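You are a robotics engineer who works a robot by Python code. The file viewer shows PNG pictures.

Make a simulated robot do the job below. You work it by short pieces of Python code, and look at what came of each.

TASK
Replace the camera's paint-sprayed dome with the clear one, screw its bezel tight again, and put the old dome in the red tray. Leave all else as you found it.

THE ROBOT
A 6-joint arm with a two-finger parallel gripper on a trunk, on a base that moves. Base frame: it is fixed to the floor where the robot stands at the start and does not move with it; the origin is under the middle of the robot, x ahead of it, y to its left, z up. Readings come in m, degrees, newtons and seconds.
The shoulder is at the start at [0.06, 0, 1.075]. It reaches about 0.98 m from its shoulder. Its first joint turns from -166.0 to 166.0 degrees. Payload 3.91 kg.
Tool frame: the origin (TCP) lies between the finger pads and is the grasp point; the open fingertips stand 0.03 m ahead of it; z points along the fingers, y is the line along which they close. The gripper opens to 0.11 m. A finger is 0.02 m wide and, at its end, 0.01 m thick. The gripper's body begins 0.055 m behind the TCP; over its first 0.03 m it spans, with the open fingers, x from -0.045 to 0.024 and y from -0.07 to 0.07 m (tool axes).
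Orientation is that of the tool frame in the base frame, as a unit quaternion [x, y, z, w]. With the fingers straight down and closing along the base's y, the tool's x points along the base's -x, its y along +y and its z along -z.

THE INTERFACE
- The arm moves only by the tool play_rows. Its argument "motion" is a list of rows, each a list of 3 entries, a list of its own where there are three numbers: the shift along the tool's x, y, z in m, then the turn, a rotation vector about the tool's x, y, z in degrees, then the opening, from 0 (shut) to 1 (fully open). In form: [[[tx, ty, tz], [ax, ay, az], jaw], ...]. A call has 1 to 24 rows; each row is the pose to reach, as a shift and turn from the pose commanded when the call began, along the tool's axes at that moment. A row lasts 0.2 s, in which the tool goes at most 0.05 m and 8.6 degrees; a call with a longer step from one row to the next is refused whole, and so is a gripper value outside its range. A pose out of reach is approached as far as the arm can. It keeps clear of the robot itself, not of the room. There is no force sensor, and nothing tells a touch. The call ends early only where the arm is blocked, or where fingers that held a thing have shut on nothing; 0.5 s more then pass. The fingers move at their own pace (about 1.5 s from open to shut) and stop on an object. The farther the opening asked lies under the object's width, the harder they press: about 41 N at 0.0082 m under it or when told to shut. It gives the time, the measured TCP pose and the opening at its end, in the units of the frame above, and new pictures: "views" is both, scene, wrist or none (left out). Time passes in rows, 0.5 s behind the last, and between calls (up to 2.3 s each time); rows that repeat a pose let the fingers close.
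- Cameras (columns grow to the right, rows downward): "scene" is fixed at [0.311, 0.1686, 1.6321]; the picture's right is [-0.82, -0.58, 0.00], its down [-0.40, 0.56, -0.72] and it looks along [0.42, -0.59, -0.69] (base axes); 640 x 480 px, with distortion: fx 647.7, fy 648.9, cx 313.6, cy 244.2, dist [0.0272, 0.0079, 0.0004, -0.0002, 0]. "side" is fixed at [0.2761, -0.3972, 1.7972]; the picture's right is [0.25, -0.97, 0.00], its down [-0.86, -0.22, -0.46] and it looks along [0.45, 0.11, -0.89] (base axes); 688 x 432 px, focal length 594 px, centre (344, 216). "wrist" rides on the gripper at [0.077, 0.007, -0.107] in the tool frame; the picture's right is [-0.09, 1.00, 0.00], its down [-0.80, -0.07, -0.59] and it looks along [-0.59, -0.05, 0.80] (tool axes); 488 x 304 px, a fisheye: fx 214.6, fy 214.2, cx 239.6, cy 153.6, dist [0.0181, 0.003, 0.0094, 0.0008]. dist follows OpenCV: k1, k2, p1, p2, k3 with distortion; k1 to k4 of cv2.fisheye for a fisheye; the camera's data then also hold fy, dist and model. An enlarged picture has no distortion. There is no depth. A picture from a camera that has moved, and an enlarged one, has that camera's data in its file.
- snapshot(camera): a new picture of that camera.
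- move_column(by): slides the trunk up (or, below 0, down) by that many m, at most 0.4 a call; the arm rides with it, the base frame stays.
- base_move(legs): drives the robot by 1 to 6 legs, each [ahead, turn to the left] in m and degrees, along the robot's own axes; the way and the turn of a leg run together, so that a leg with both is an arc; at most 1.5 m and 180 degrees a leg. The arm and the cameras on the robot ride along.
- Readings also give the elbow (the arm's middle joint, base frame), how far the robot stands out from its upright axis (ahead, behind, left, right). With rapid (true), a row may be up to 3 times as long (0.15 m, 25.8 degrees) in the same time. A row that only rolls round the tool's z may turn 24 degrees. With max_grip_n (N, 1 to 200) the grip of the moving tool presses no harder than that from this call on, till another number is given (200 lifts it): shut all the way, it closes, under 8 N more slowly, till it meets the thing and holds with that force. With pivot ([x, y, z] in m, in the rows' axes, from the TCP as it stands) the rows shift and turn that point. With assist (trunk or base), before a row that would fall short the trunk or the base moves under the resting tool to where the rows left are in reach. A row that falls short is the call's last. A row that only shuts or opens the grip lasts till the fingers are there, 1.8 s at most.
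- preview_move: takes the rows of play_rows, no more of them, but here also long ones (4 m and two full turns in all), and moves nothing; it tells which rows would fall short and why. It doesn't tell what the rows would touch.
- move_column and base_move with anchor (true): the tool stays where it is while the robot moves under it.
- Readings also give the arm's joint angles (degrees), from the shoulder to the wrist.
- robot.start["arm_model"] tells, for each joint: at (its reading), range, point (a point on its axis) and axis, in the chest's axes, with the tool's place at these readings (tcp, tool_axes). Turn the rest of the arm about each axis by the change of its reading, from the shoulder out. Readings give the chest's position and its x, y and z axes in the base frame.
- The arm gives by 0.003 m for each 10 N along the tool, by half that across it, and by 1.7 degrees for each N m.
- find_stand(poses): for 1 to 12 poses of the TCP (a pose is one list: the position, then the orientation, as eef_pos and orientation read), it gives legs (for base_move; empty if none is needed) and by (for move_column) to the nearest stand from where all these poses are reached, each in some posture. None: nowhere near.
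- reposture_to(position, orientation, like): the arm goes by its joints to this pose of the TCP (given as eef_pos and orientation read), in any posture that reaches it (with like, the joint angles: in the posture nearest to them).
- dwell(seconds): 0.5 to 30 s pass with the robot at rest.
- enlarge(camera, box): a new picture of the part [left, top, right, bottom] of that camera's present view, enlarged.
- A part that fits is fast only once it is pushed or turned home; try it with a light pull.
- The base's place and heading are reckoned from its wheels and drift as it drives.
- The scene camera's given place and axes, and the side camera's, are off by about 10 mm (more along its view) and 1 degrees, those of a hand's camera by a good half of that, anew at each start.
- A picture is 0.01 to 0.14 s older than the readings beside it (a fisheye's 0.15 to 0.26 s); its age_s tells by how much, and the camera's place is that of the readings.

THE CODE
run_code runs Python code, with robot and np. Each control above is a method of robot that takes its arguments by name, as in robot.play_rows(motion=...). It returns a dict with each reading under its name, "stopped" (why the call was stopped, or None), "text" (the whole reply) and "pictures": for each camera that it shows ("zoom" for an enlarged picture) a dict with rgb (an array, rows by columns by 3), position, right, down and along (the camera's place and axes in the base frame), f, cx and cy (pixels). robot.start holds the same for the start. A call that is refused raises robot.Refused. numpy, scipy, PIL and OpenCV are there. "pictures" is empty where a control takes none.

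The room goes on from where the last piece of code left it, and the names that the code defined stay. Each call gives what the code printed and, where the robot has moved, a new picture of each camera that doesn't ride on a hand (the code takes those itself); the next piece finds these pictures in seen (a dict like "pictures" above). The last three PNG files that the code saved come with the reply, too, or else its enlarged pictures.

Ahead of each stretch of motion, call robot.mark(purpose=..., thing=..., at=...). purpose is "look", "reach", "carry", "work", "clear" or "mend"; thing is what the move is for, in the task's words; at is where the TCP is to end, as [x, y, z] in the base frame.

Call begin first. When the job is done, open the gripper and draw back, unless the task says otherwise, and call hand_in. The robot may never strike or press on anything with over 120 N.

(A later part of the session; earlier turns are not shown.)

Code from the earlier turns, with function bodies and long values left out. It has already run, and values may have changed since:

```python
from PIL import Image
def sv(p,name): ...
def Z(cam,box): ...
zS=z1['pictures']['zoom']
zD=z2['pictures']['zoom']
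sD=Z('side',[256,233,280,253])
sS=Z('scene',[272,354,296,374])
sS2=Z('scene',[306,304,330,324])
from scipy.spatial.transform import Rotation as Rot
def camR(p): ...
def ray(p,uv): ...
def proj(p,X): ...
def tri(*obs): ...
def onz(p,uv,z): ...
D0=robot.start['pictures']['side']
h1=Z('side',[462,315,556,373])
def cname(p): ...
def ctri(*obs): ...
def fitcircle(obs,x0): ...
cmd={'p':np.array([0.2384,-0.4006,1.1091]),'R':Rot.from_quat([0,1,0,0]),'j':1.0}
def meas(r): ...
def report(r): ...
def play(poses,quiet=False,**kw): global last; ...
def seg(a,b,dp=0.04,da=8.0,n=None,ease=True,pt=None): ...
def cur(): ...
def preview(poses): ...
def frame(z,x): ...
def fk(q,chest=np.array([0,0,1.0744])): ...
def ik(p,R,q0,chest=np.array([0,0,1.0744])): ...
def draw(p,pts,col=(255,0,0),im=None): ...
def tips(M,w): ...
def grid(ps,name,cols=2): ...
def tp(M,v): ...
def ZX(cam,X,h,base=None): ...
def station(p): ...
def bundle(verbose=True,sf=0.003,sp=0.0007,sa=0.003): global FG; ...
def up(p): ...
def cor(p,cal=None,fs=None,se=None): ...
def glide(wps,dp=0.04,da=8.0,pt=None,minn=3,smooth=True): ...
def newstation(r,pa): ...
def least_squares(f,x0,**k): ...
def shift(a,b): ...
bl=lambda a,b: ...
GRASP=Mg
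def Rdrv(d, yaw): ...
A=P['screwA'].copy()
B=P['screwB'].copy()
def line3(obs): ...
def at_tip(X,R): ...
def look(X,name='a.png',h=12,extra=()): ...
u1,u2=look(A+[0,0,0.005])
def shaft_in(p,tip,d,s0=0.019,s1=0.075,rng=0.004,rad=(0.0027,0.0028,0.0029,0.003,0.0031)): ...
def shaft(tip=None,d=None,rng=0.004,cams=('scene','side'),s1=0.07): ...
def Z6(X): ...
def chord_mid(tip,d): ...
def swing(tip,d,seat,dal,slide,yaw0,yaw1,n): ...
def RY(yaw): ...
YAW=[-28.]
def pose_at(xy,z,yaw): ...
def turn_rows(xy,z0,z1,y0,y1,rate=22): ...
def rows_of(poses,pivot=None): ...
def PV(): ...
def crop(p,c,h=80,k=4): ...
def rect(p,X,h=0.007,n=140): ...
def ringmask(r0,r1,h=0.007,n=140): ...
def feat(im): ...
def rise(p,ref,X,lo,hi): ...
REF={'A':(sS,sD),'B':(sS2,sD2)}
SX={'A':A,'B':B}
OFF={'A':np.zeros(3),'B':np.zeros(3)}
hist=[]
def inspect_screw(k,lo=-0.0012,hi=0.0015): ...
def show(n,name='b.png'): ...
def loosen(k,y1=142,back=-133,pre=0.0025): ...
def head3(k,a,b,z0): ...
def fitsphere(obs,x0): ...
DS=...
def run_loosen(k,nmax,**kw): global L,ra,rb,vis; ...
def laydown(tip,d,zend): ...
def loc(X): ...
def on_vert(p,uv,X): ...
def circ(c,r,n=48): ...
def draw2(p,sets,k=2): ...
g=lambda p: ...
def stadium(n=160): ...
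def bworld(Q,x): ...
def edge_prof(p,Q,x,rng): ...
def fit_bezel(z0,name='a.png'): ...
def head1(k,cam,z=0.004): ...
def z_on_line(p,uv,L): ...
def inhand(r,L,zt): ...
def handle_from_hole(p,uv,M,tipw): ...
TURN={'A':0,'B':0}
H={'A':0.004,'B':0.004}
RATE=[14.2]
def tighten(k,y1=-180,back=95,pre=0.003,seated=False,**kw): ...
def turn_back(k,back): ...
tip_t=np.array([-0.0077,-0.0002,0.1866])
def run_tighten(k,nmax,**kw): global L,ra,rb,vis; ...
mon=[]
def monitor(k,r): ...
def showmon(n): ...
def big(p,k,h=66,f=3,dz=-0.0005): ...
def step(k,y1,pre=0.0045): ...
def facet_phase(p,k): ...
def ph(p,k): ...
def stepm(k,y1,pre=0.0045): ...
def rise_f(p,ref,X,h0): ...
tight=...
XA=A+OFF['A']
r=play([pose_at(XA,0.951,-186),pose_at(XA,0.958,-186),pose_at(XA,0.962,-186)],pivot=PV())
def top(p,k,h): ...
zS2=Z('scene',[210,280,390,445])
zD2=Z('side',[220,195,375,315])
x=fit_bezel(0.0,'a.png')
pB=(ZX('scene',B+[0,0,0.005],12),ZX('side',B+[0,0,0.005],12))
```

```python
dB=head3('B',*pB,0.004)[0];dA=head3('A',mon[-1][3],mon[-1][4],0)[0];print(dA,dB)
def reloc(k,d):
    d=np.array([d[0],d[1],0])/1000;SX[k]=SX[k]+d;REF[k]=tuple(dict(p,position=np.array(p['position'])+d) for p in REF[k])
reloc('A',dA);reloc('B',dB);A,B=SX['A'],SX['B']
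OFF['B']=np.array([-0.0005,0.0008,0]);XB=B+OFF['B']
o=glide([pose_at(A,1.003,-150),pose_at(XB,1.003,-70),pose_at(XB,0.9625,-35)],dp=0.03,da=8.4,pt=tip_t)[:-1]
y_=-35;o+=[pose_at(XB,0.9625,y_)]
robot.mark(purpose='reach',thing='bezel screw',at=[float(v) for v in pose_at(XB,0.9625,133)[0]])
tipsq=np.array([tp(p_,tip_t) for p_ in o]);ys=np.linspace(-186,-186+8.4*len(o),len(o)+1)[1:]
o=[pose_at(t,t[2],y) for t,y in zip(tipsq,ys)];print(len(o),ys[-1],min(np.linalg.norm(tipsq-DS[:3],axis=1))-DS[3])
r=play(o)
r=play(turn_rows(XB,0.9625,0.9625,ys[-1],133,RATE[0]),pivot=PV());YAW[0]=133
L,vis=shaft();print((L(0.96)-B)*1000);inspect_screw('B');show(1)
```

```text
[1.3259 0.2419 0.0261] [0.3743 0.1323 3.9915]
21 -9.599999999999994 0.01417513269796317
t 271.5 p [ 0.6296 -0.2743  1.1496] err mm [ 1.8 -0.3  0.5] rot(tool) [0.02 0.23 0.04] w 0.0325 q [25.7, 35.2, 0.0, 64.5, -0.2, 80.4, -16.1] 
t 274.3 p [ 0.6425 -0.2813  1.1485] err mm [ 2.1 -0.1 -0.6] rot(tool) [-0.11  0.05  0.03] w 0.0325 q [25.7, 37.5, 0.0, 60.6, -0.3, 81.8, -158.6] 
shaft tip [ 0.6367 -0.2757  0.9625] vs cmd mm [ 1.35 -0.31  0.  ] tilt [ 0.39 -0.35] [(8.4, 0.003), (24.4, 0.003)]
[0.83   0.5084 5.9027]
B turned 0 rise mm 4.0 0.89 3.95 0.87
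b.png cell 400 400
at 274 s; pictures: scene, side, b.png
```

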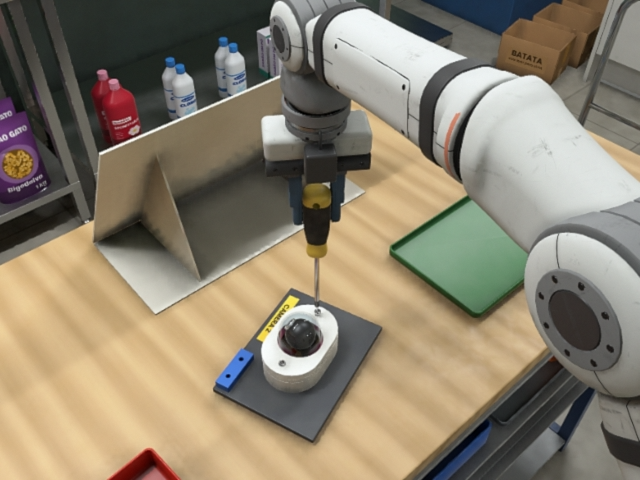

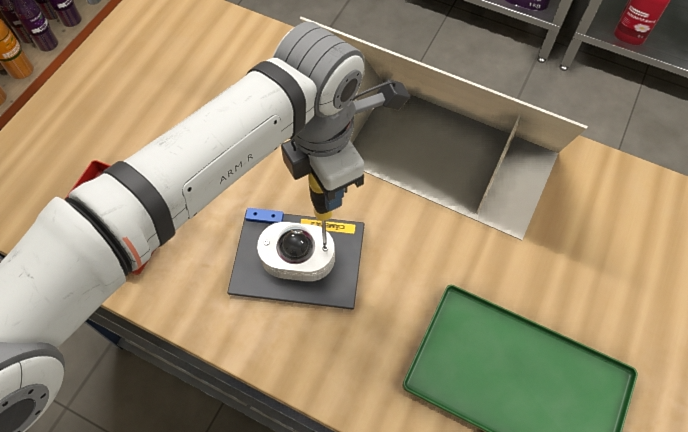

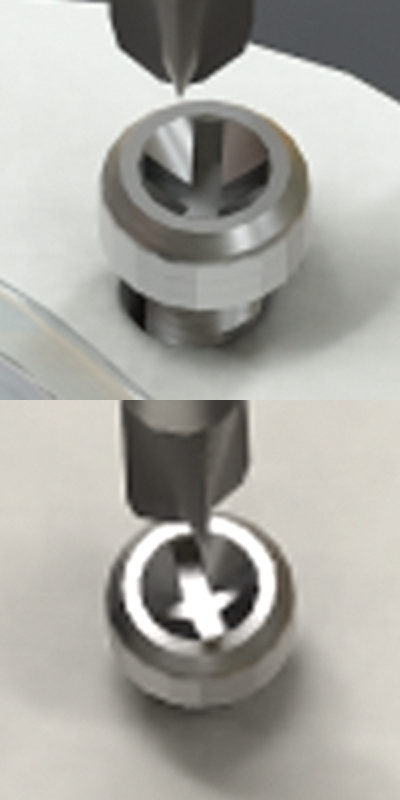

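```python
OFF['B']-=[0.0006,0.0003,0];SEAT=0.9498
run_tighten('B',6,y1=-149,back=126)
print(H,TURN,rise_f(hist[-1][2],REF['B'][0],B,H['B']),(L(0.956)-B)*1000)
```

```text
t 279.6 p [ 0.6404 -0.272   1.139 ] err mm [-1.  -0.1  1.6] rot(tool) [0.08 0.14 0.26] w 0.0325 q [25.1, 37.0, 0.0, 63.0, 0.0, 79.9, 124.1] 
t 284.6 p [ 0.6399 -0.2813  1.1471] err mm [ 0.8  0.8 -0.3] rot(tool) [-0.2  0.1 -0.1] w 0.0325 q [25.8, 37.4, 0.0, 61.1, -0.2, 81.6, -152.0] 
B turned 277 rise mm 3.3 0.78 3.3 0.84
shaft tip [ 0.6354 -0.2757  0.9608] vs cmd mm [0.62 0.08 0.  ] tilt [ 0.34 -0.48] [(8.1, 0.0031), (27.6, 0.003)]
t 289.6 p [ 0.6417 -0.271   1.1385] err mm [0.1 1.2 1.8] rot(tool) [-0.28  0.16  0.4 ] w 0.0325 q [25.0, 36.7, 0.0, 63.6, -0.1, 79.4, 124.4] 
t 294.6 p [ 0.6406 -0.2818  1.1483] err mm [1.3 0.5 1.6] rot(tool) [-0.31 -0.1  -0.25] w 0.0325 q [25.9, 37.6, 0.0, 60.7, -0.2, 81.9, -152.1] 
B turned 547 rise mm 2.75 0.87 2.7 0.87
shaft tip [ 0.6352 -0.2764  0.9601] vs cmd mm [ 0.28 -0.4   0.  ] tilt [ 0.34 -0.48] [(8.4, 0.0031), (28.2, 0.003)]
t 299.6 p [ 0.6419 -0.2704  1.1386] err mm [0.  1.7 2.5] rot(tool) [-0.52 -0.26  0.15] w 0.0325 q [24.9, 36.9, 0.0, 63.4, -0.4, 79.5, 124.5] 
t 304.6 p [ 0.6405 -0.2814  1.1469] err mm [0.9 0.9 0.8] rot(tool) [-0.31  0.16  0.16] w 0.0325 q [25.8, 37.5, 0.0, 61.1, -0.3, 81.4, -151.7] 
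B turned 817 rise mm 2.13 0.87 2.08 0.81
shaft tip [ 0.636  -0.2763  0.9595] vs cmd mm [ 0.84 -0.35  0.  ] tilt [ 0.43 -0.21] [(8.3, 0.0031), (27.6, 0.003)]
t 309.7 p [ 0.6413 -0.2716  1.1375] err mm [-0.5  0.5  2. ] rot(tool) [-0.14  0.08  0.15] w 0.0325 q [25.0, 37.0, 0.0, 63.3, -0.1, 79.6, 124.1] 
t 314.7 p [ 0.6399 -0.2812  1.1452] err mm [ 0.4  1.1 -0.3] rot(tool) [-0.15  0.21 -0.25] w 0.0325 q [25.8, 37.3, 0.0, 61.6, -0.3, 81.1, -151.9] 
B turned 1087 rise mm 1.5 0.77 1.5 0.79
shaft tip [ 0.6354 -0.276   0.9589] vs cmd mm [ 0.31 -0.04  0.  ] tilt [ 0.43 -0.21] [(8.1, 0.0031), (27.5, 0.003)]
t 319.8 p [ 0.6428 -0.2698  1.136 ] err mm [0.8 2.4 1.1] rot(tool) [-0.35 -0.45  0.15] w 0.0325 q [24.7, 37.1, 0.0, 63.2, -0.7, 79.6, 124.6] 
t 324.8 p [ 0.6419 -0.2819  1.1443] err mm [ 2.3  0.5 -0.6] rot(tool) [-0.25  0.26 -0.1 ] w 0.0325 q [25.8, 37.5, 0.0, 61.3, -0.3, 81.1, -151.8] 
B turned 1357 rise mm 0.95 0.85 0.85 0.78
shaft tip [ 0.6365 -0.2767  0.9583] vs cmd mm [ 1.2  -0.65  0.  ] tilt [ 0.21 -0.29] [(8.2, 0.003), (26.2, 0.003)]
t 329.8 p [ 0.6427 -0.2716  1.1373] err mm [1.  0.5 3. ] rot(tool) [-0.11 -0.03  0.15] w 0.0325 q [25.0, 37.0, 0.0, 63.4, -0.2, 79.5, 124.3] 
t 334.8 p [ 0.6405 -0.2828  1.1443] err mm [ 1.1 -0.6  0. ] rot(tool) [-0.15  0.21  0.  ] w 0.0325 q [25.8, 37.3, 0.0, 61.7, -0.4, 80.8, -151.7] 
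B turned 1627 rise mm 0.3 0.84 0.3 0.78
shaft tip [ 0.6357 -0.2766  0.9577] vs cmd mm [ 0.66 -0.76  0.  ] tilt [ 0.14 -0.19] [(8.3, 0.0031), (26.8, 0.003)]
b.png cell 400 400
{'A': np.float64(0.00025000000000000033), 'B': np.float64(0.00030000000000000404)} {'A': 1855.0, 'B': 1627} (np.float64(0.380000000000004), np.float32(0.8837665)) [-0.154  -0.3655  1.9027]
at 335 s; pictures: scene, side, b.png
```

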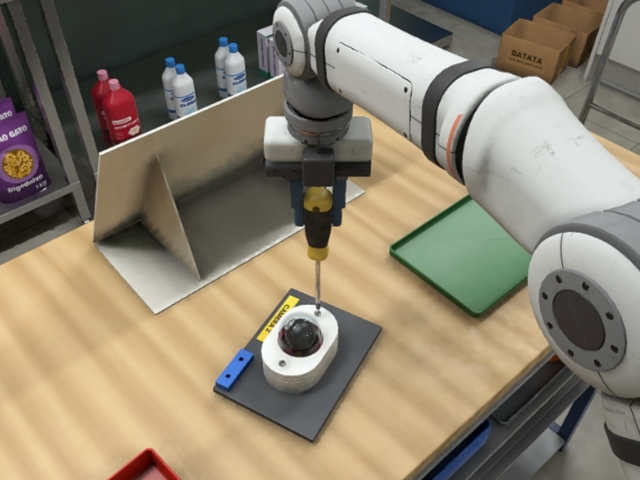

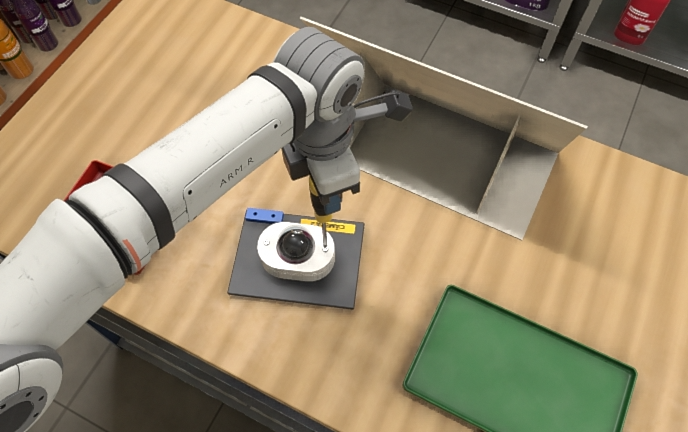

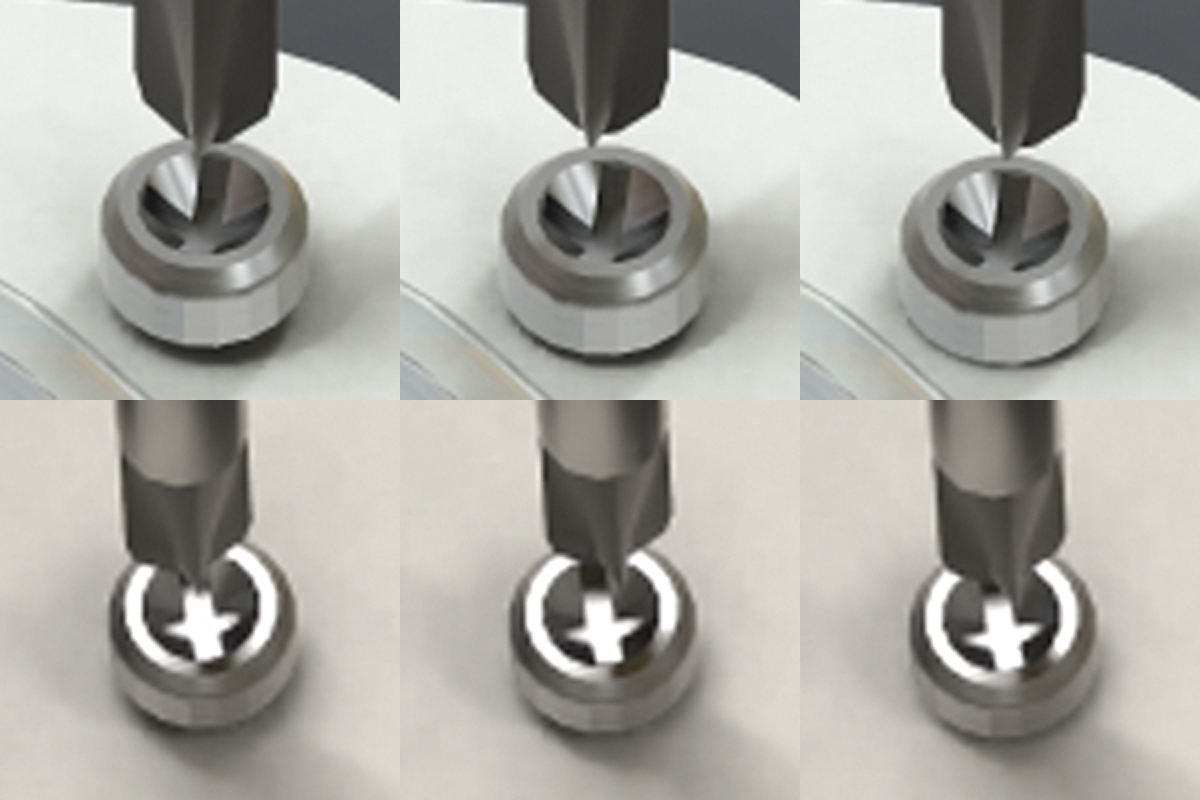

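```python
r=tighten('B',y1=-78,back=None,pre=0.0045);lag=monitor('B',r);w0_=r['width'];n=1
for y in (-92,-104,-115):
    if lag<-0.55 or abs(last['width']-w0_)>0.0008: break
    f,lag=stepm('B',y);n+=1
    if f<0.5: break
showmon(n)
for m in mon[-n:]: print(m[1],np.round(rise_f(m[3],REF['B'][0],B,0),2))
```

```text
t 338.9 p [ 0.6345 -0.2684  1.1358] err mm [ 0.8 -0.3  3.6] rot(tool) [ 0.12 -0.39 -0.34] w 0.0325 q [24.9, 35.5, 0.0, 66.2, -0.4, 78.2, 52.9] 
  yaw -78 lag -0.34 -0.29 w 0.0325 dz 3.6
t 340.0 p [ 0.6365 -0.2682  1.1369] err mm [ 0.9 -0.2  4.7] rot(tool) [ 0.24 -0.09 -0.54] w 0.0325 q [24.9, 36.2, 0.0, 64.9, -0.2, 79.1, 66.5] 
  yaw -92 lag -0.54 -0.65 w 0.0325 dz 4.7
   bit 14 screw 13.2 [34.5 52.5]
b.png cell 300 300
-78 [-0.12  0.71]
-92 [-0.08  0.77]
at 340 s; pictures: scene, side, b.png
```

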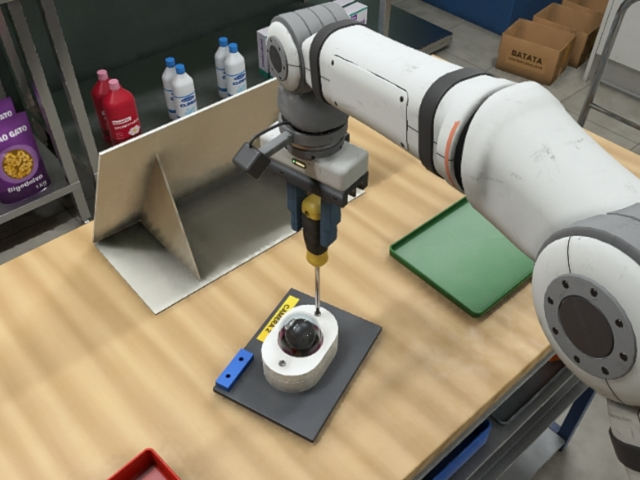

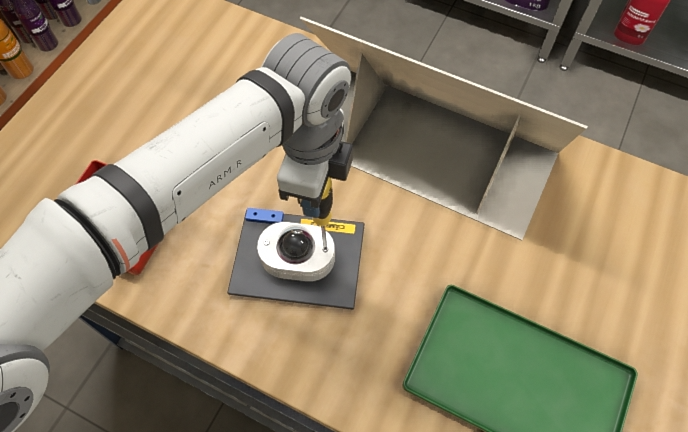

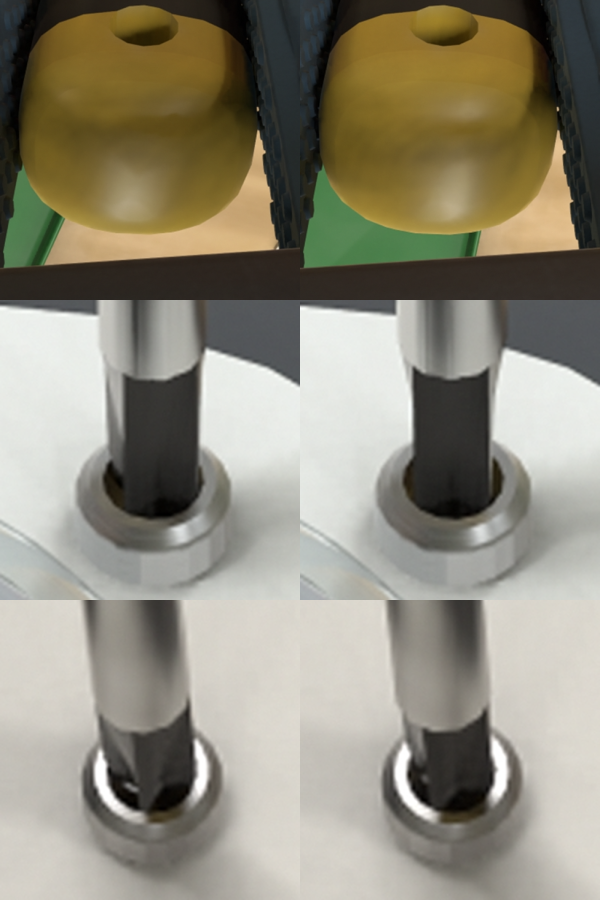

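```python
f,lag=stepm('B',-101)
XB=B+OFF['B'];z=SEAT+H['B']-0.0045
robot.mark(purpose='clear',thing='bezel screw',at=[float(v) for v in pose_at(XB,0.963,-94)[0]])
r=play([pose_at(XB,z,-96),pose_at(XB,0.951,-94),pose_at(XB,0.959,-94),pose_at(XB,0.963,-94)],pivot=PV());YAW[0]=-94
monitor('B',r);print(head3('B',mon[-1][3],mon[-1][4],0))
H['A']=H['B']=0
inspect_screw('A');print(head3('A',*hist[-1][2:],0));inspect_screw('B');show(2)
x=fit_bezel(0.0,'a.png');L,vis=shaft();inhand(r,L,0.963)
```

```text
t 341.2 p [ 0.6364 -0.2675  1.137 ] err mm [-0.3  0.7  4.8] rot(tool) [-0.19 -0.31 -0.77] w 0.0325 q [24.8, 35.9, 0.0, 65.5, -0.3, 78.5, 75.5] 
  yaw -101 lag -0.77 -0.77 w 0.0325 dz 4.8
   bit 9 screw 9.5 [24.5 43.5 60.5]
t 342.5 p [ 0.6361 -0.2676  1.1505] err mm [0.3 0.4 0.9] rot(tool) [ 0.24 -0.09  0.13] w 0.0325 q [25.0, 35.9, 0.0, 63.2, -0.1, 81.1, 69.2] 
  yaw -94 lag 0.13 0.18 w 0.0325 dz 0.9
(array([-0.0036,  0.0017, -0.0175]), np.float64(0.9459365010261536))
A turned 1855.0 rise mm -0.0 0.94 -0.0 0.99
(array([0.0061, 0.0017, 0.0005]), np.float64(0.9636857509613037))
B turned 1849 rise mm -0.0 0.93 -0.05 0.97
b.png cell 400 400
bezel offset mm [0.94 0.47 0.02] yaw -0.85 score 15.1
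a.png cell 700 500
shaft tip [ 0.636  -0.2766  0.963 ] vs cmd mm [ 0.92 -0.86  0.  ] tilt [-0.08  0.69] [(7.9, 0.0031), (26.8, 0.003)]
tip [-0.0087  0.0013  0.1875] handle [-0.0069  0.0002  0.0155] model [-0.0077 -0.0002  0.1866] [-0.0077 -0.0002  0.0146]
at 342 s; pictures: scene, side, b.png, a.png
```

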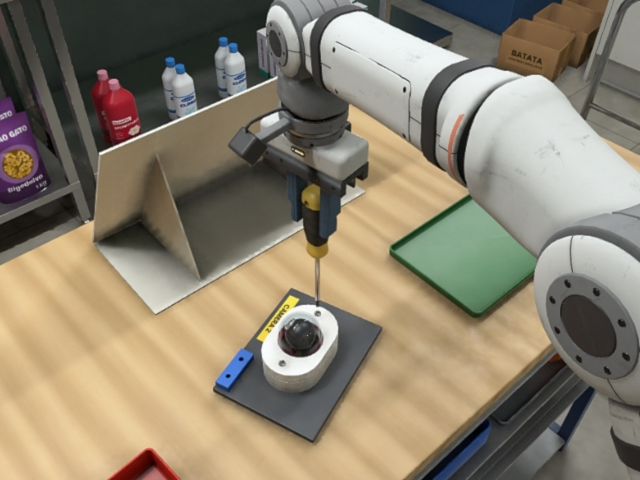

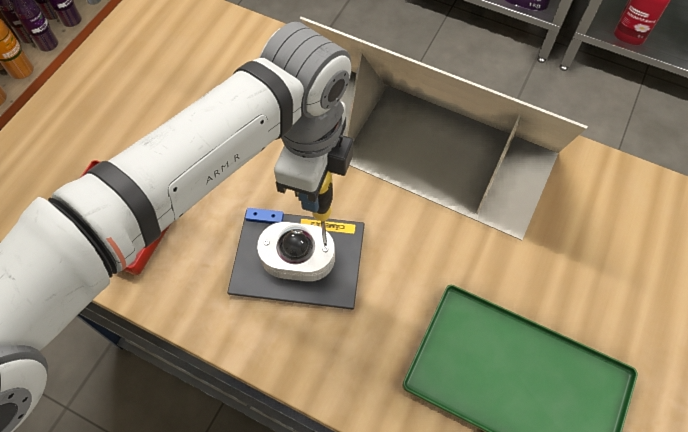

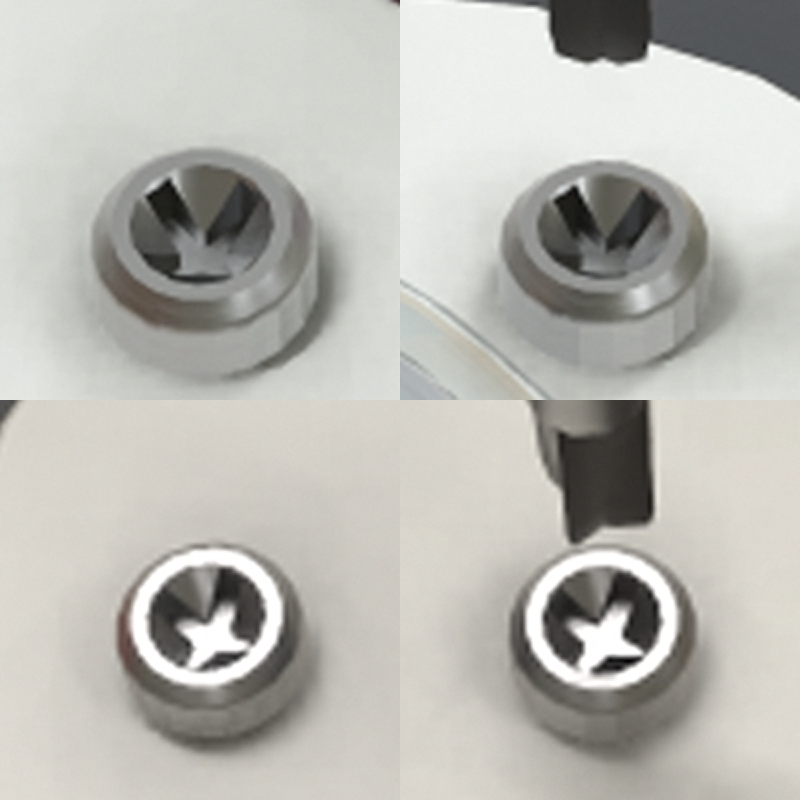

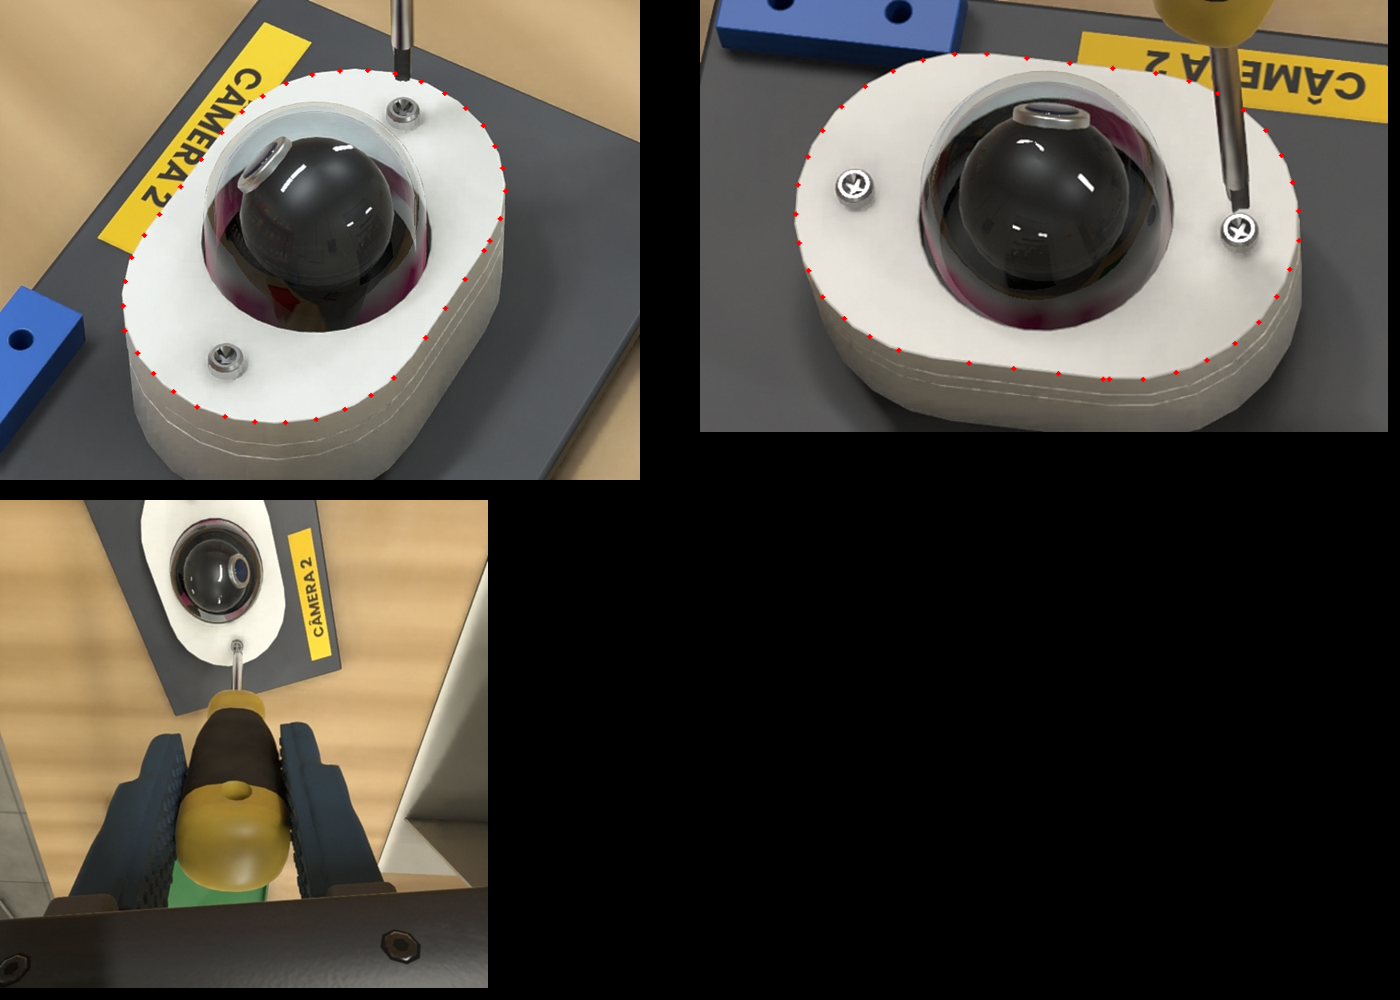

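```python
axh=GRASP[1].apply([0,0,1])*[1,1,0];axh/=np.linalg.norm(axh)
def Rp(pitch): a=np.radians(pitch);return frame(axh*np.cos(a)+np.array([0,0,-1])*np.sin(a),[0,0,1])
tip_t=np.array([-0.0083,0.0003,0.187]);dd=tip_t-np.array([-0.007,0,0.015]);dd/=np.linalg.norm(dd)
TIPF=np.array([0.5545,-0.7245,0.906])
e_=at_tip(TIPF+[0,0,0.007],Rp(26))
s_=pose_at(B+[0,-0.012,0],0.992,-88)
q0_,_=ik(s_[0],s_[1],last['joint angles']);f_=at_tip(TIPF+[0,0.012,0.05],Rp(28));q1_,c=ik(f_[0],f_[1],[40,50,0,70,-70,45,-75]);print(q0_,q1_,c)
mid=[fk(q0_+(q1_-q0_)*s)+(0,) for s in (0.2,0.4,0.6,0.8)]
o=glide([s_]+mid+[f_,e_],dp=0.04,da=8.3)
q=np.array(last['joint angles'])
for p_ in o:
    q,c=ik(p_[0],p_[1],q);print(np.round(q),p_[0],tp(p_,tip_t),tp(p_,[0,0,-0.205]),round(c,3))
def laydown2(tip,d,p0,p1,amax=40):
    out=[]
    for i in range(600):
        R=Rp(p0+(p1-p0)*min(1,i*0.1/amax));p=TIPF-R.apply(tip);out.append((p,R,tip,d))
        if (p+R.apply(tip-0.17*d))[2]<=0.9215 or (p+R.apply([-0.01,0,0.03]))[2]<0.9062: break
        m=chord_mid(tip,d);Ry=Rot.from_euler('y',0.1,degrees=True);tip=m+Ry.apply(tip-m);d=Ry.apply(d)
    return out
ld=laydown2(tip_t,dd,26,42);print(len(ld),ld[-1][0],ld[-1][2:],tp(ld[-1],[-0.01,0,0.03]),tp(ld[-1],[-0.045,0,-0.055]),min(tp(l,[-0.05,0,-0.055])[2] for l in ld))
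pv=preview(o+[(l[0],l[1],0) for l in ld[::90]])
```

```text
[25.955  36.4359  0.     57.8511  0.0047 85.7107 62.0522] [ 35.8612  44.9796   0.      80.4105 -81.8876  48.5558 -66.0736] 8.839235408350755e-24
[26. 36.  0. 61. -0. 83. 65.] [ 0.6354 -0.2748  1.1656] [ 0.6355 -0.2833  0.9786] [ 0.6355 -0.2747  1.3706] 0.0
[26. 37. -0. 58. -3. 85. 58.] [ 0.6313 -0.2921  1.1724] [ 0.6279 -0.3074  0.9859] [ 0.6364 -0.2843  1.3772] 0.0
[27. 38.  0. 59. -7. 84. 51.] [ 0.6249 -0.312   1.162 ] [ 0.616  -0.3393  0.977 ] [ 0.637  -0.2908  1.3655] 0.0
[ 27.  38.   0.  60. -11.  82.  44.] [ 0.6185 -0.3319  1.1514] [ 0.6057 -0.3716  0.9689] [ 0.6359 -0.2967  1.3526] 0.0
[ 28.  38.  -0.  62. -15.  79.  38.] [ 0.6121 -0.3515  1.1412] [ 0.5968 -0.4036  0.962 ] [ 0.6334 -0.3022  1.339 ] 0.0
[ 28.  39.   0.  63. -19.  78.  31.] [ 0.6061 -0.3689  1.1335] [ 0.5869 -0.4312  0.958 ] [ 0.6327 -0.3078  1.3274] 0.0
[ 29.  39.   0.  63. -23.  76.  25.] [ 0.6004 -0.3852  1.1271] [ 0.5774 -0.4569  0.9557] [ 0.6322 -0.3129  1.3163] 0.0
[ 29.  40.   0.  64. -27.  75.  19.] [ 0.5947 -0.4015  1.1207] [ 0.5692 -0.4828  0.954 ] [ 0.6299 -0.3178  1.3045] 0.0
[ 30.  40.  -0.  66. -31.  72.  13.] [ 0.5891 -0.4176  1.1144] [ 0.5625 -0.5084  0.9529] [ 0.6261 -0.3225  1.2922] 0.0
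[ 30.  40.   0.  67. -35.  70.   7.] [ 0.5845 -0.4318  1.1093] [ 0.5561 -0.5306  0.9528] [ 0.6239 -0.327   1.281 ] 0.0
[ 30.  41.   0.  68. -38.  69.   1.] [ 0.5807 -0.4444  1.1051] [ 0.5503 -0.5502  0.9537] [ 0.6228 -0.3311  1.2707] 0.0
[ 31.  41.   0.  69. -42.  68.  -5.] [ 0.5769 -0.457   1.1009] [ 0.5456 -0.5697  0.9549] [ 0.6202 -0.335   1.26  ] 0.0
[ 31.  41.   0.  70. -46.  66. -10.] [ 0.5732 -0.4696  1.0968] [ 0.5422 -0.5892  0.9562] [ 0.616  -0.3391  1.249 ] 0.0
[ 32.  42.  -0.  71. -49.  64. -16.] [ 0.5699 -0.4813  1.0927] [ 0.5398 -0.6072  0.9575] [ 0.6117 -0.3431  1.2383] 0.0
[ 32.  42.   0.  72. -53.  62. -21.] [ 0.5681 -0.4908  1.0889] [ 0.5379 -0.6218  0.9587] [ 0.6095 -0.3461  1.2281] 0.0
[ 33.  43.   0.  73. -56.  61. -27.] [ 0.5665 -0.4998  1.0851] [ 0.5369 -0.6357  0.9598] [ 0.6068 -0.3491  1.2181] 0.0
[ 33.  43.  -0.  74. -60.  59. -32.] [ 0.565  -0.5089  1.0814] [ 0.5369 -0.6494  0.961 ] [ 0.6029 -0.3524  1.2082] 0.0
[ 34.  43.  -0.  75. -63.  57. -37.] [ 0.5634 -0.5179  1.0776] [ 0.5378 -0.6628  0.9619] [ 0.5978 -0.356   1.1985] 0.0
[ 34.  43.  -0.  76. -67.  56. -42.] [ 0.5626 -0.5255  1.0734] [ 0.5394 -0.6743  0.9621] [ 0.5933 -0.359   1.1889] 0.0
[ 34.  44.  -0.  77. -70.  54. -48.] [ 0.5627 -0.5313  1.0686] [ 0.5416 -0.6833  0.9613] [ 0.5902 -0.3608  1.1791] 0.0
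[ 35.  44.   0.  78. -73.  53. -53.] [ 0.5629 -0.537   1.0637] [ 0.5444 -0.6919  0.9603] [ 0.5863 -0.363   1.1696] 0.0
[ 35.  45.  -0.  79. -77.  51. -58.] [ 0.5631 -0.5426  1.0588] [ 0.5478 -0.7001  0.9589] [ 0.5817 -0.3656  1.1606] 0.0
[ 36.  45.   0.  80. -80.  50. -63.] [ 0.5633 -0.5483  1.0537] [ 0.5519 -0.7081  0.957 ] [ 0.5764 -0.3687  1.1518] 0.0
[ 36.  47.   0.  81. -86.  49. -62.] [ 0.5635 -0.556   1.0264] [ 0.5545 -0.7186  0.9342] [ 0.5732 -0.3736  1.1195] 0.0
[ 36.  49.   0.  81. -88.  49. -59.] [ 0.5635 -0.5595  1.0071] [ 0.5545 -0.7234  0.9171] [ 0.5733 -0.3758  1.0976] 0.0
[ 36.  50.  -0.  81. -89.  49. -58.] [ 0.5636 -0.5603  1.0024] [ 0.5545 -0.7245  0.913 ] [ 0.5734 -0.3763  1.0923] 0.0
355 [ 0.5643 -0.5464  0.9374] (array([0.091 , 0.0003, 0.1565]), array([0.5731, 0.0017, 0.8195])) [ 0.5634 -0.5629  0.9104] [ 0.5681 -0.4755  0.9385] 0.9346548805207271
every row is in reach
at 342 s; pictures: scene, side
```

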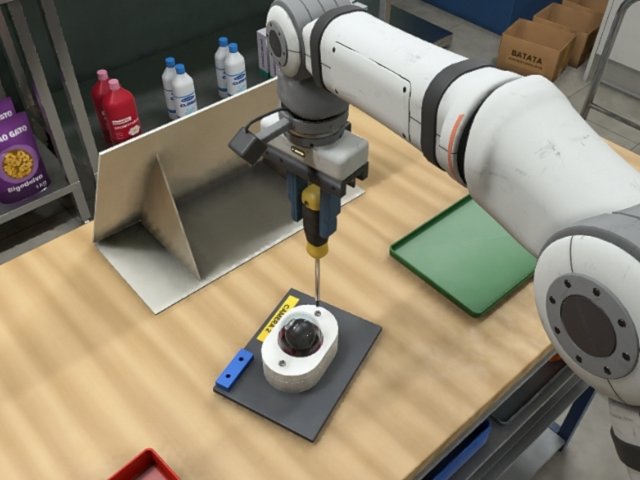

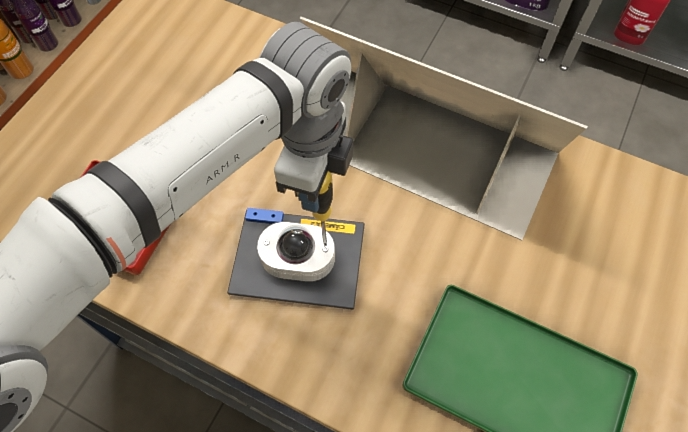

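```python
robot.mark(purpose='carry',thing='screwdriver',at=[float(v) for v in ld[-1][0]])
o2=o[:-1]+[(ld[0][0]+[0,0,0.004],ld[0][1],0)]+[(ld[i][0],ld[i][1],0) for i in (20,65,115,160,185,192)]
r=play(o2[:23],quiet=True);r=play(o2[23:],views='wrist');Mx=meas(r)
wz=Z('wrist',[165,0,315,215]);sz=Z('side',[430,280,640,420]);grid([sz,wz],'a.png')
```

```text
t 349.7 p [ 0.5655 -0.5492  0.9663] err mm [1.4 0.4 2.4] rot(tool) [ 0.27  1.52 -0.13] w 0.0317 q [36.3, 51.5, 0.0, 80.4, -83.2, 45.3, -60.8] 
a.png cell 700 500
at 350 s; pictures: scene, side, a.png
```

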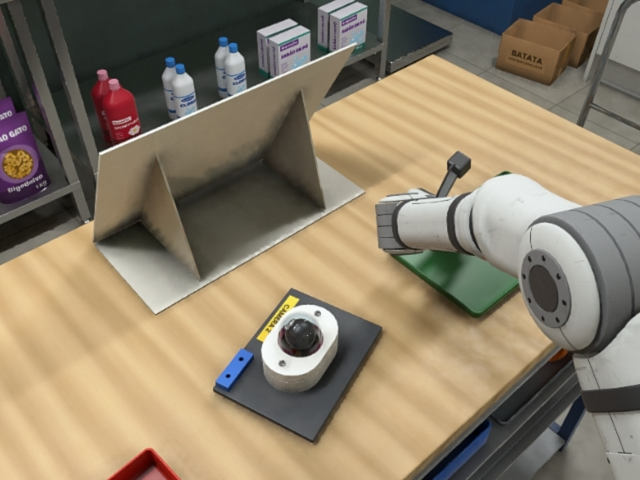

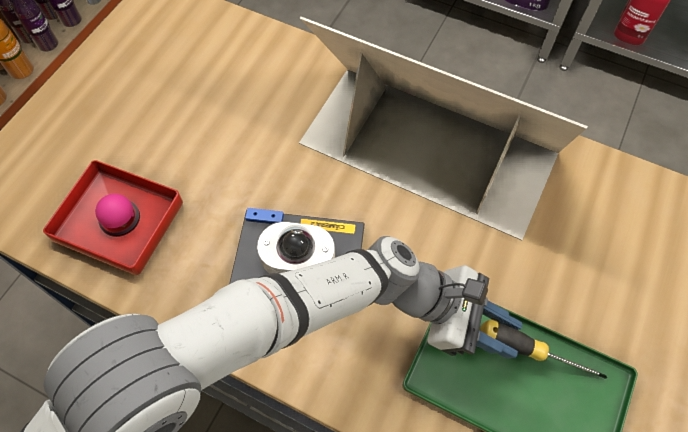

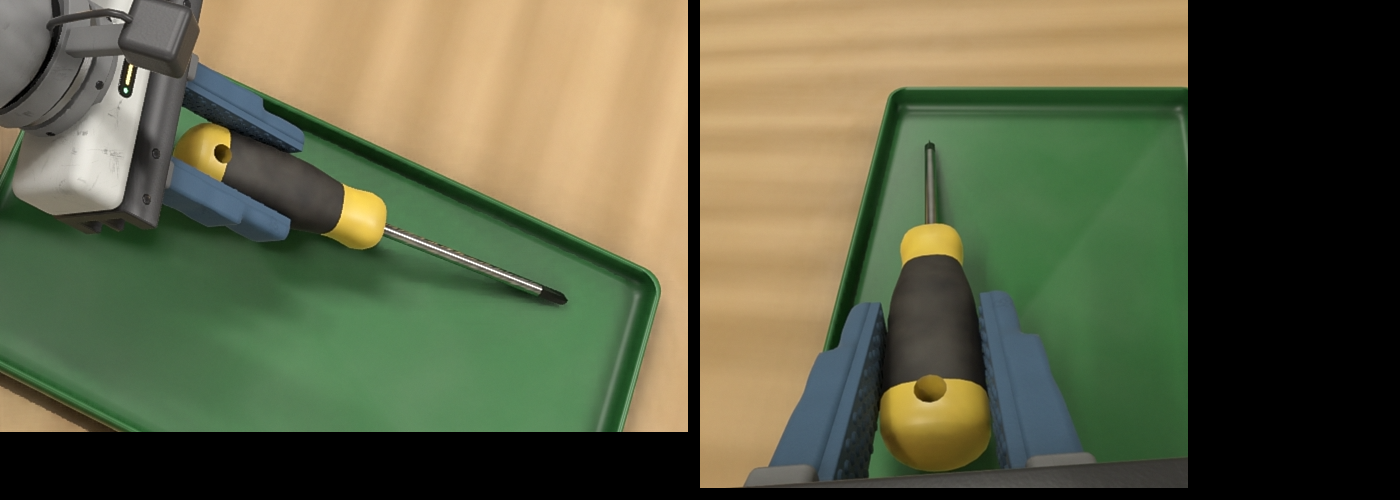

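```python
hh=ctri((sz,(223,154)),(wz,(230,388)));print(hh,Mx[1].inv().apply(hh[0]-Mx[0]))
tw=onz(cor(sz),(567,300),0.906);print(tw);tt,d2=handle_from_hole(wz,(230,388),Mx,tw);print('model',ld[192][2]-0.172*ld[192][3])
o3=[(ld[i][0],ld[i][1],0) for i in (215,260,305,340,354)]
r=play(o3,views='wrist');Mx=meas(r)
wz=Z('wrist',[165,0,315,215]);sz=Z('side',[462,315,556,373]);grid([sz,wz,h1,Z('scene',[380,215,520,320])],'a.png')
```

```text
(array([ 0.566 , -0.5446,  0.9684]), [6.836143632386498e-05, 6.836143632400485e-05]) [-0.0007 -0.0003 -0.005 ]
[ 0.5563 -0.7236  0.906 ]
hole [ 0.001  -0.     -0.0072] tip [0.0419 0.0008 0.18  ] alpha 17.12 handle [-0.0087  0.0008  0.0156]
model [-0.0064  0.      0.015 ]
t 351.2 p [ 0.5651 -0.546   0.9389] err mm [0.8 0.4 1.5] rot(tool) [ 0.24  1.47 -0.06] w 0.0317 q [37.0, 52.7, 0.0, 79.3, -75.2, 41.8, -66.9] 
a.png cell 700 500
at 351 s; pictures: scene, side, a.png
```

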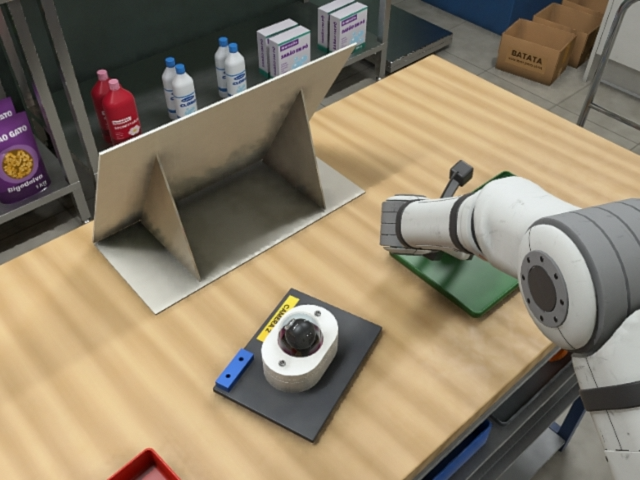

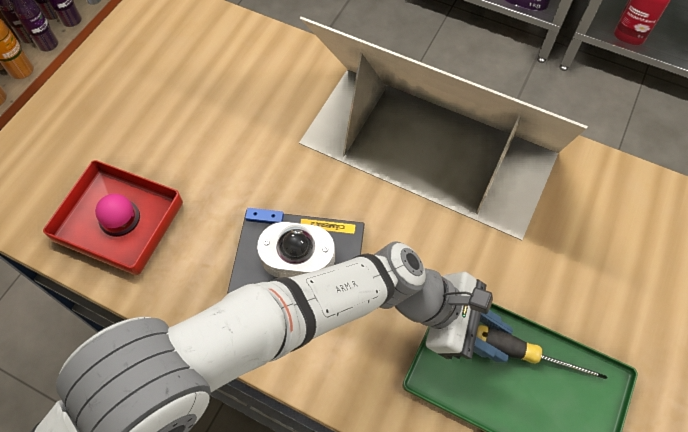

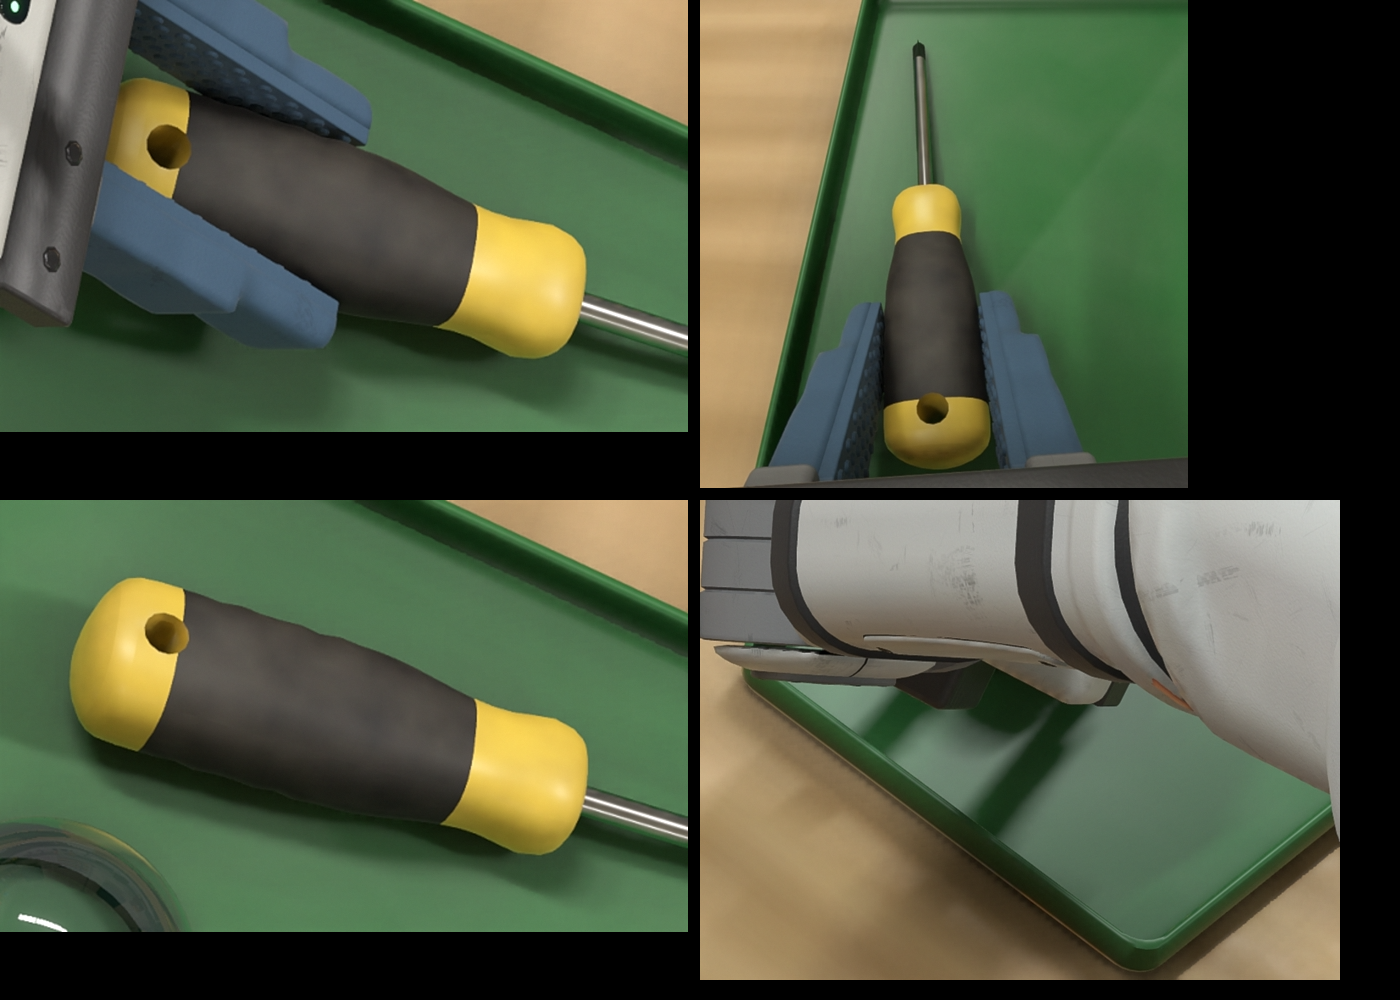

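```python
hh=ctri((sz,(168,146)),(wz,(232,408)));print(hh)
dz=float(np.clip(hh[0][2]-0.936,0,0.004));p_=cmd['p']+[0,0,-dz];R_=Rp(39)
robot.mark(purpose='clear',thing='screwdriver',at=[0.47,-0.50,1.10])
r=play([(p_,R_,0),(p_,R_,0.5)])
o=glide([(p_+[0,0.02,0.065],R_,0.55),(np.array([0.47,-0.50,1.10]),Rp(70),1.0)],dp=0.035)
r=play(o)
grid([Z('side',[430,280,640,420]),Z('scene',[248,300,356,396]),Z('side',[245,214,350,286]),Z('side',[30,145,200,290])],'a.png')
Image.fromarray(bl(D0,robot.snapshot(camera='side')['pictures']['side'])).save('b.png')
for k in 'AB': inspect_screw(k)
```

```text
(array([ 0.5656, -0.5356,  0.9399]), [0.0002763731470873502, 0.00027637314708745653])
t 352.0 p [ 0.5639 -0.5451  0.934 ] err mm [-0.4  1.3  0.5] rot(tool) [ 0.24  0.31 -0.06] w 0.0554 q [37.0, 53.2, 0.0, 79.3, -75.7, 41.7, -66.2] 
t 354.2 p [ 0.4692 -0.5018  1.0997] err mm [-0.8 -1.8 -0.3] rot(tool) [ 0.1  -0.13 -0.32] w 0.1088 q [46.2, 31.2, 0.0, 80.8, -17.5, 55.2, -125.1] 
a.png cell 700 500
A turned 1855.0 rise mm 0.05 0.88 -0.0 0.99
B turned 1849 rise mm -0.0 0.93 -0.05 0.99
at 354 s; pictures: scene, side, a.png, b.png
```

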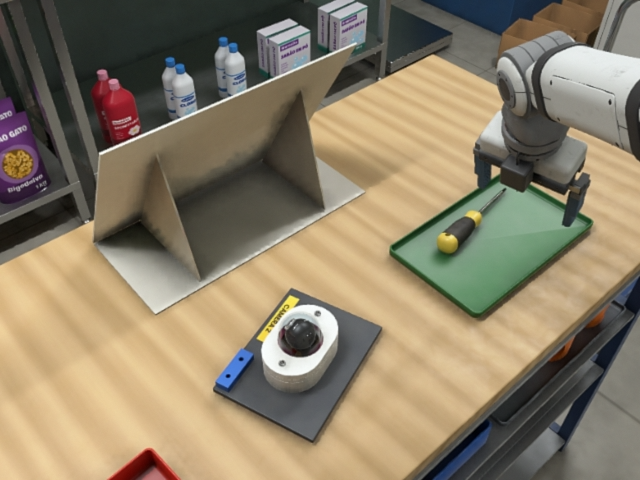

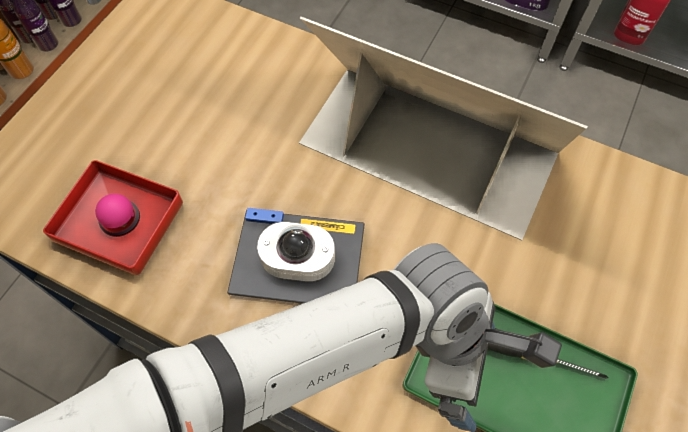

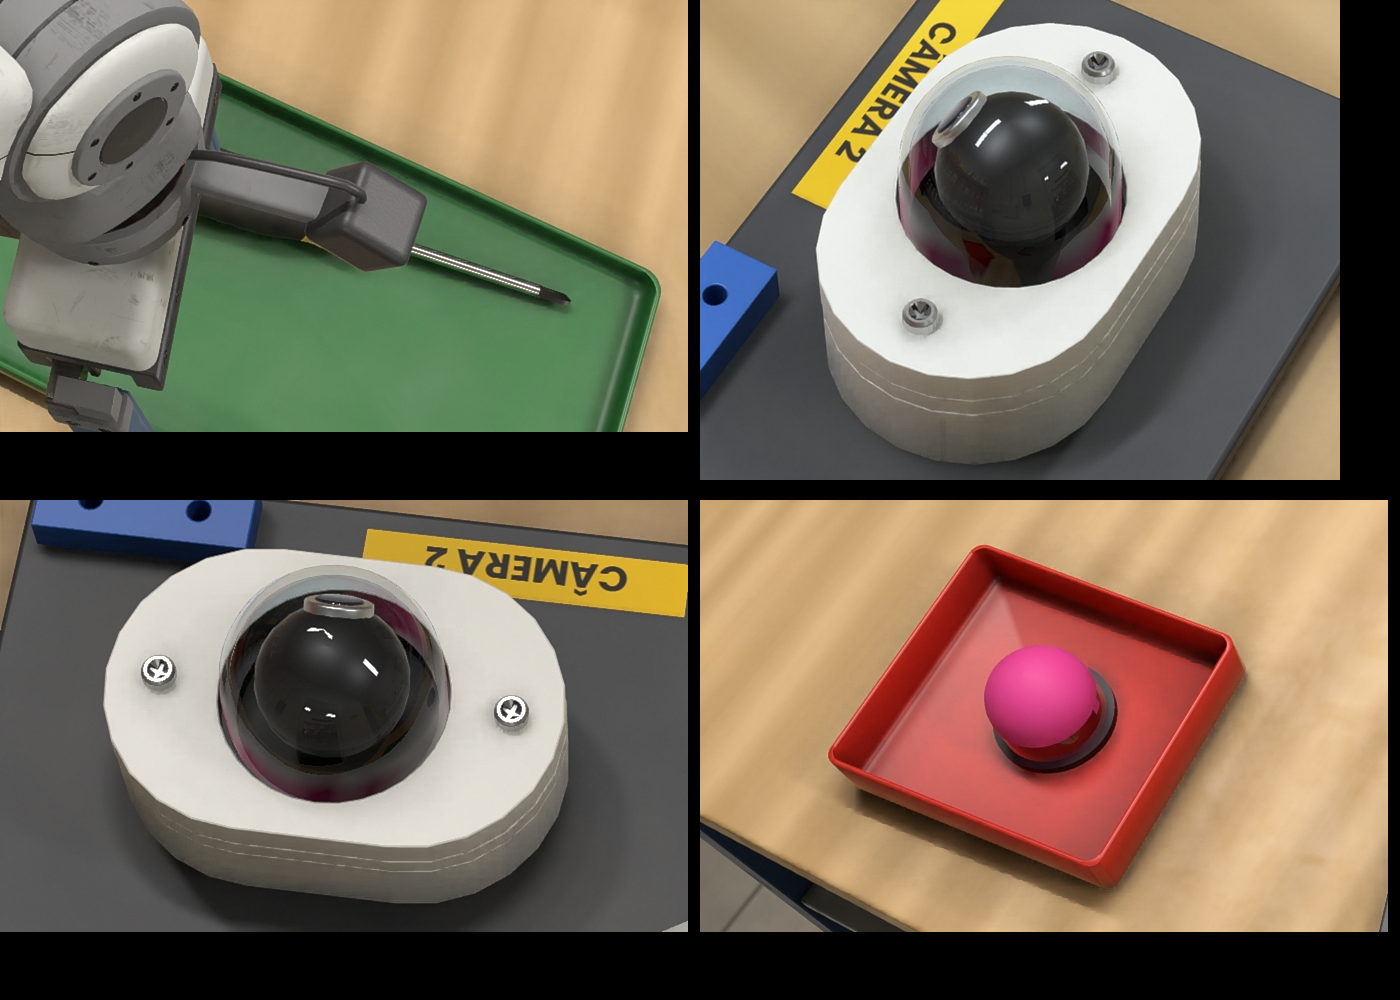

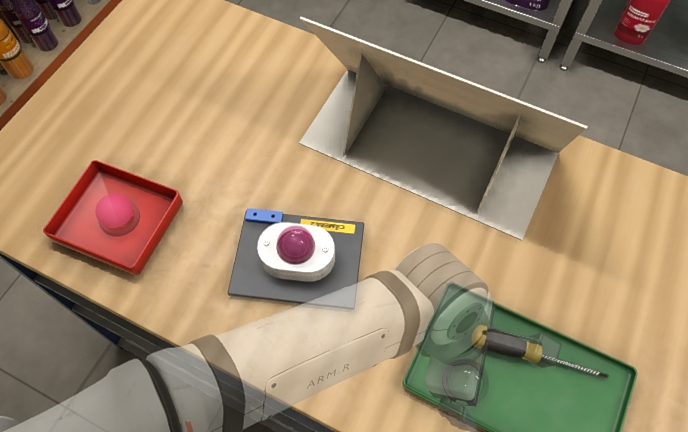

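Request:
hand_in()

```text
Handed in.
```

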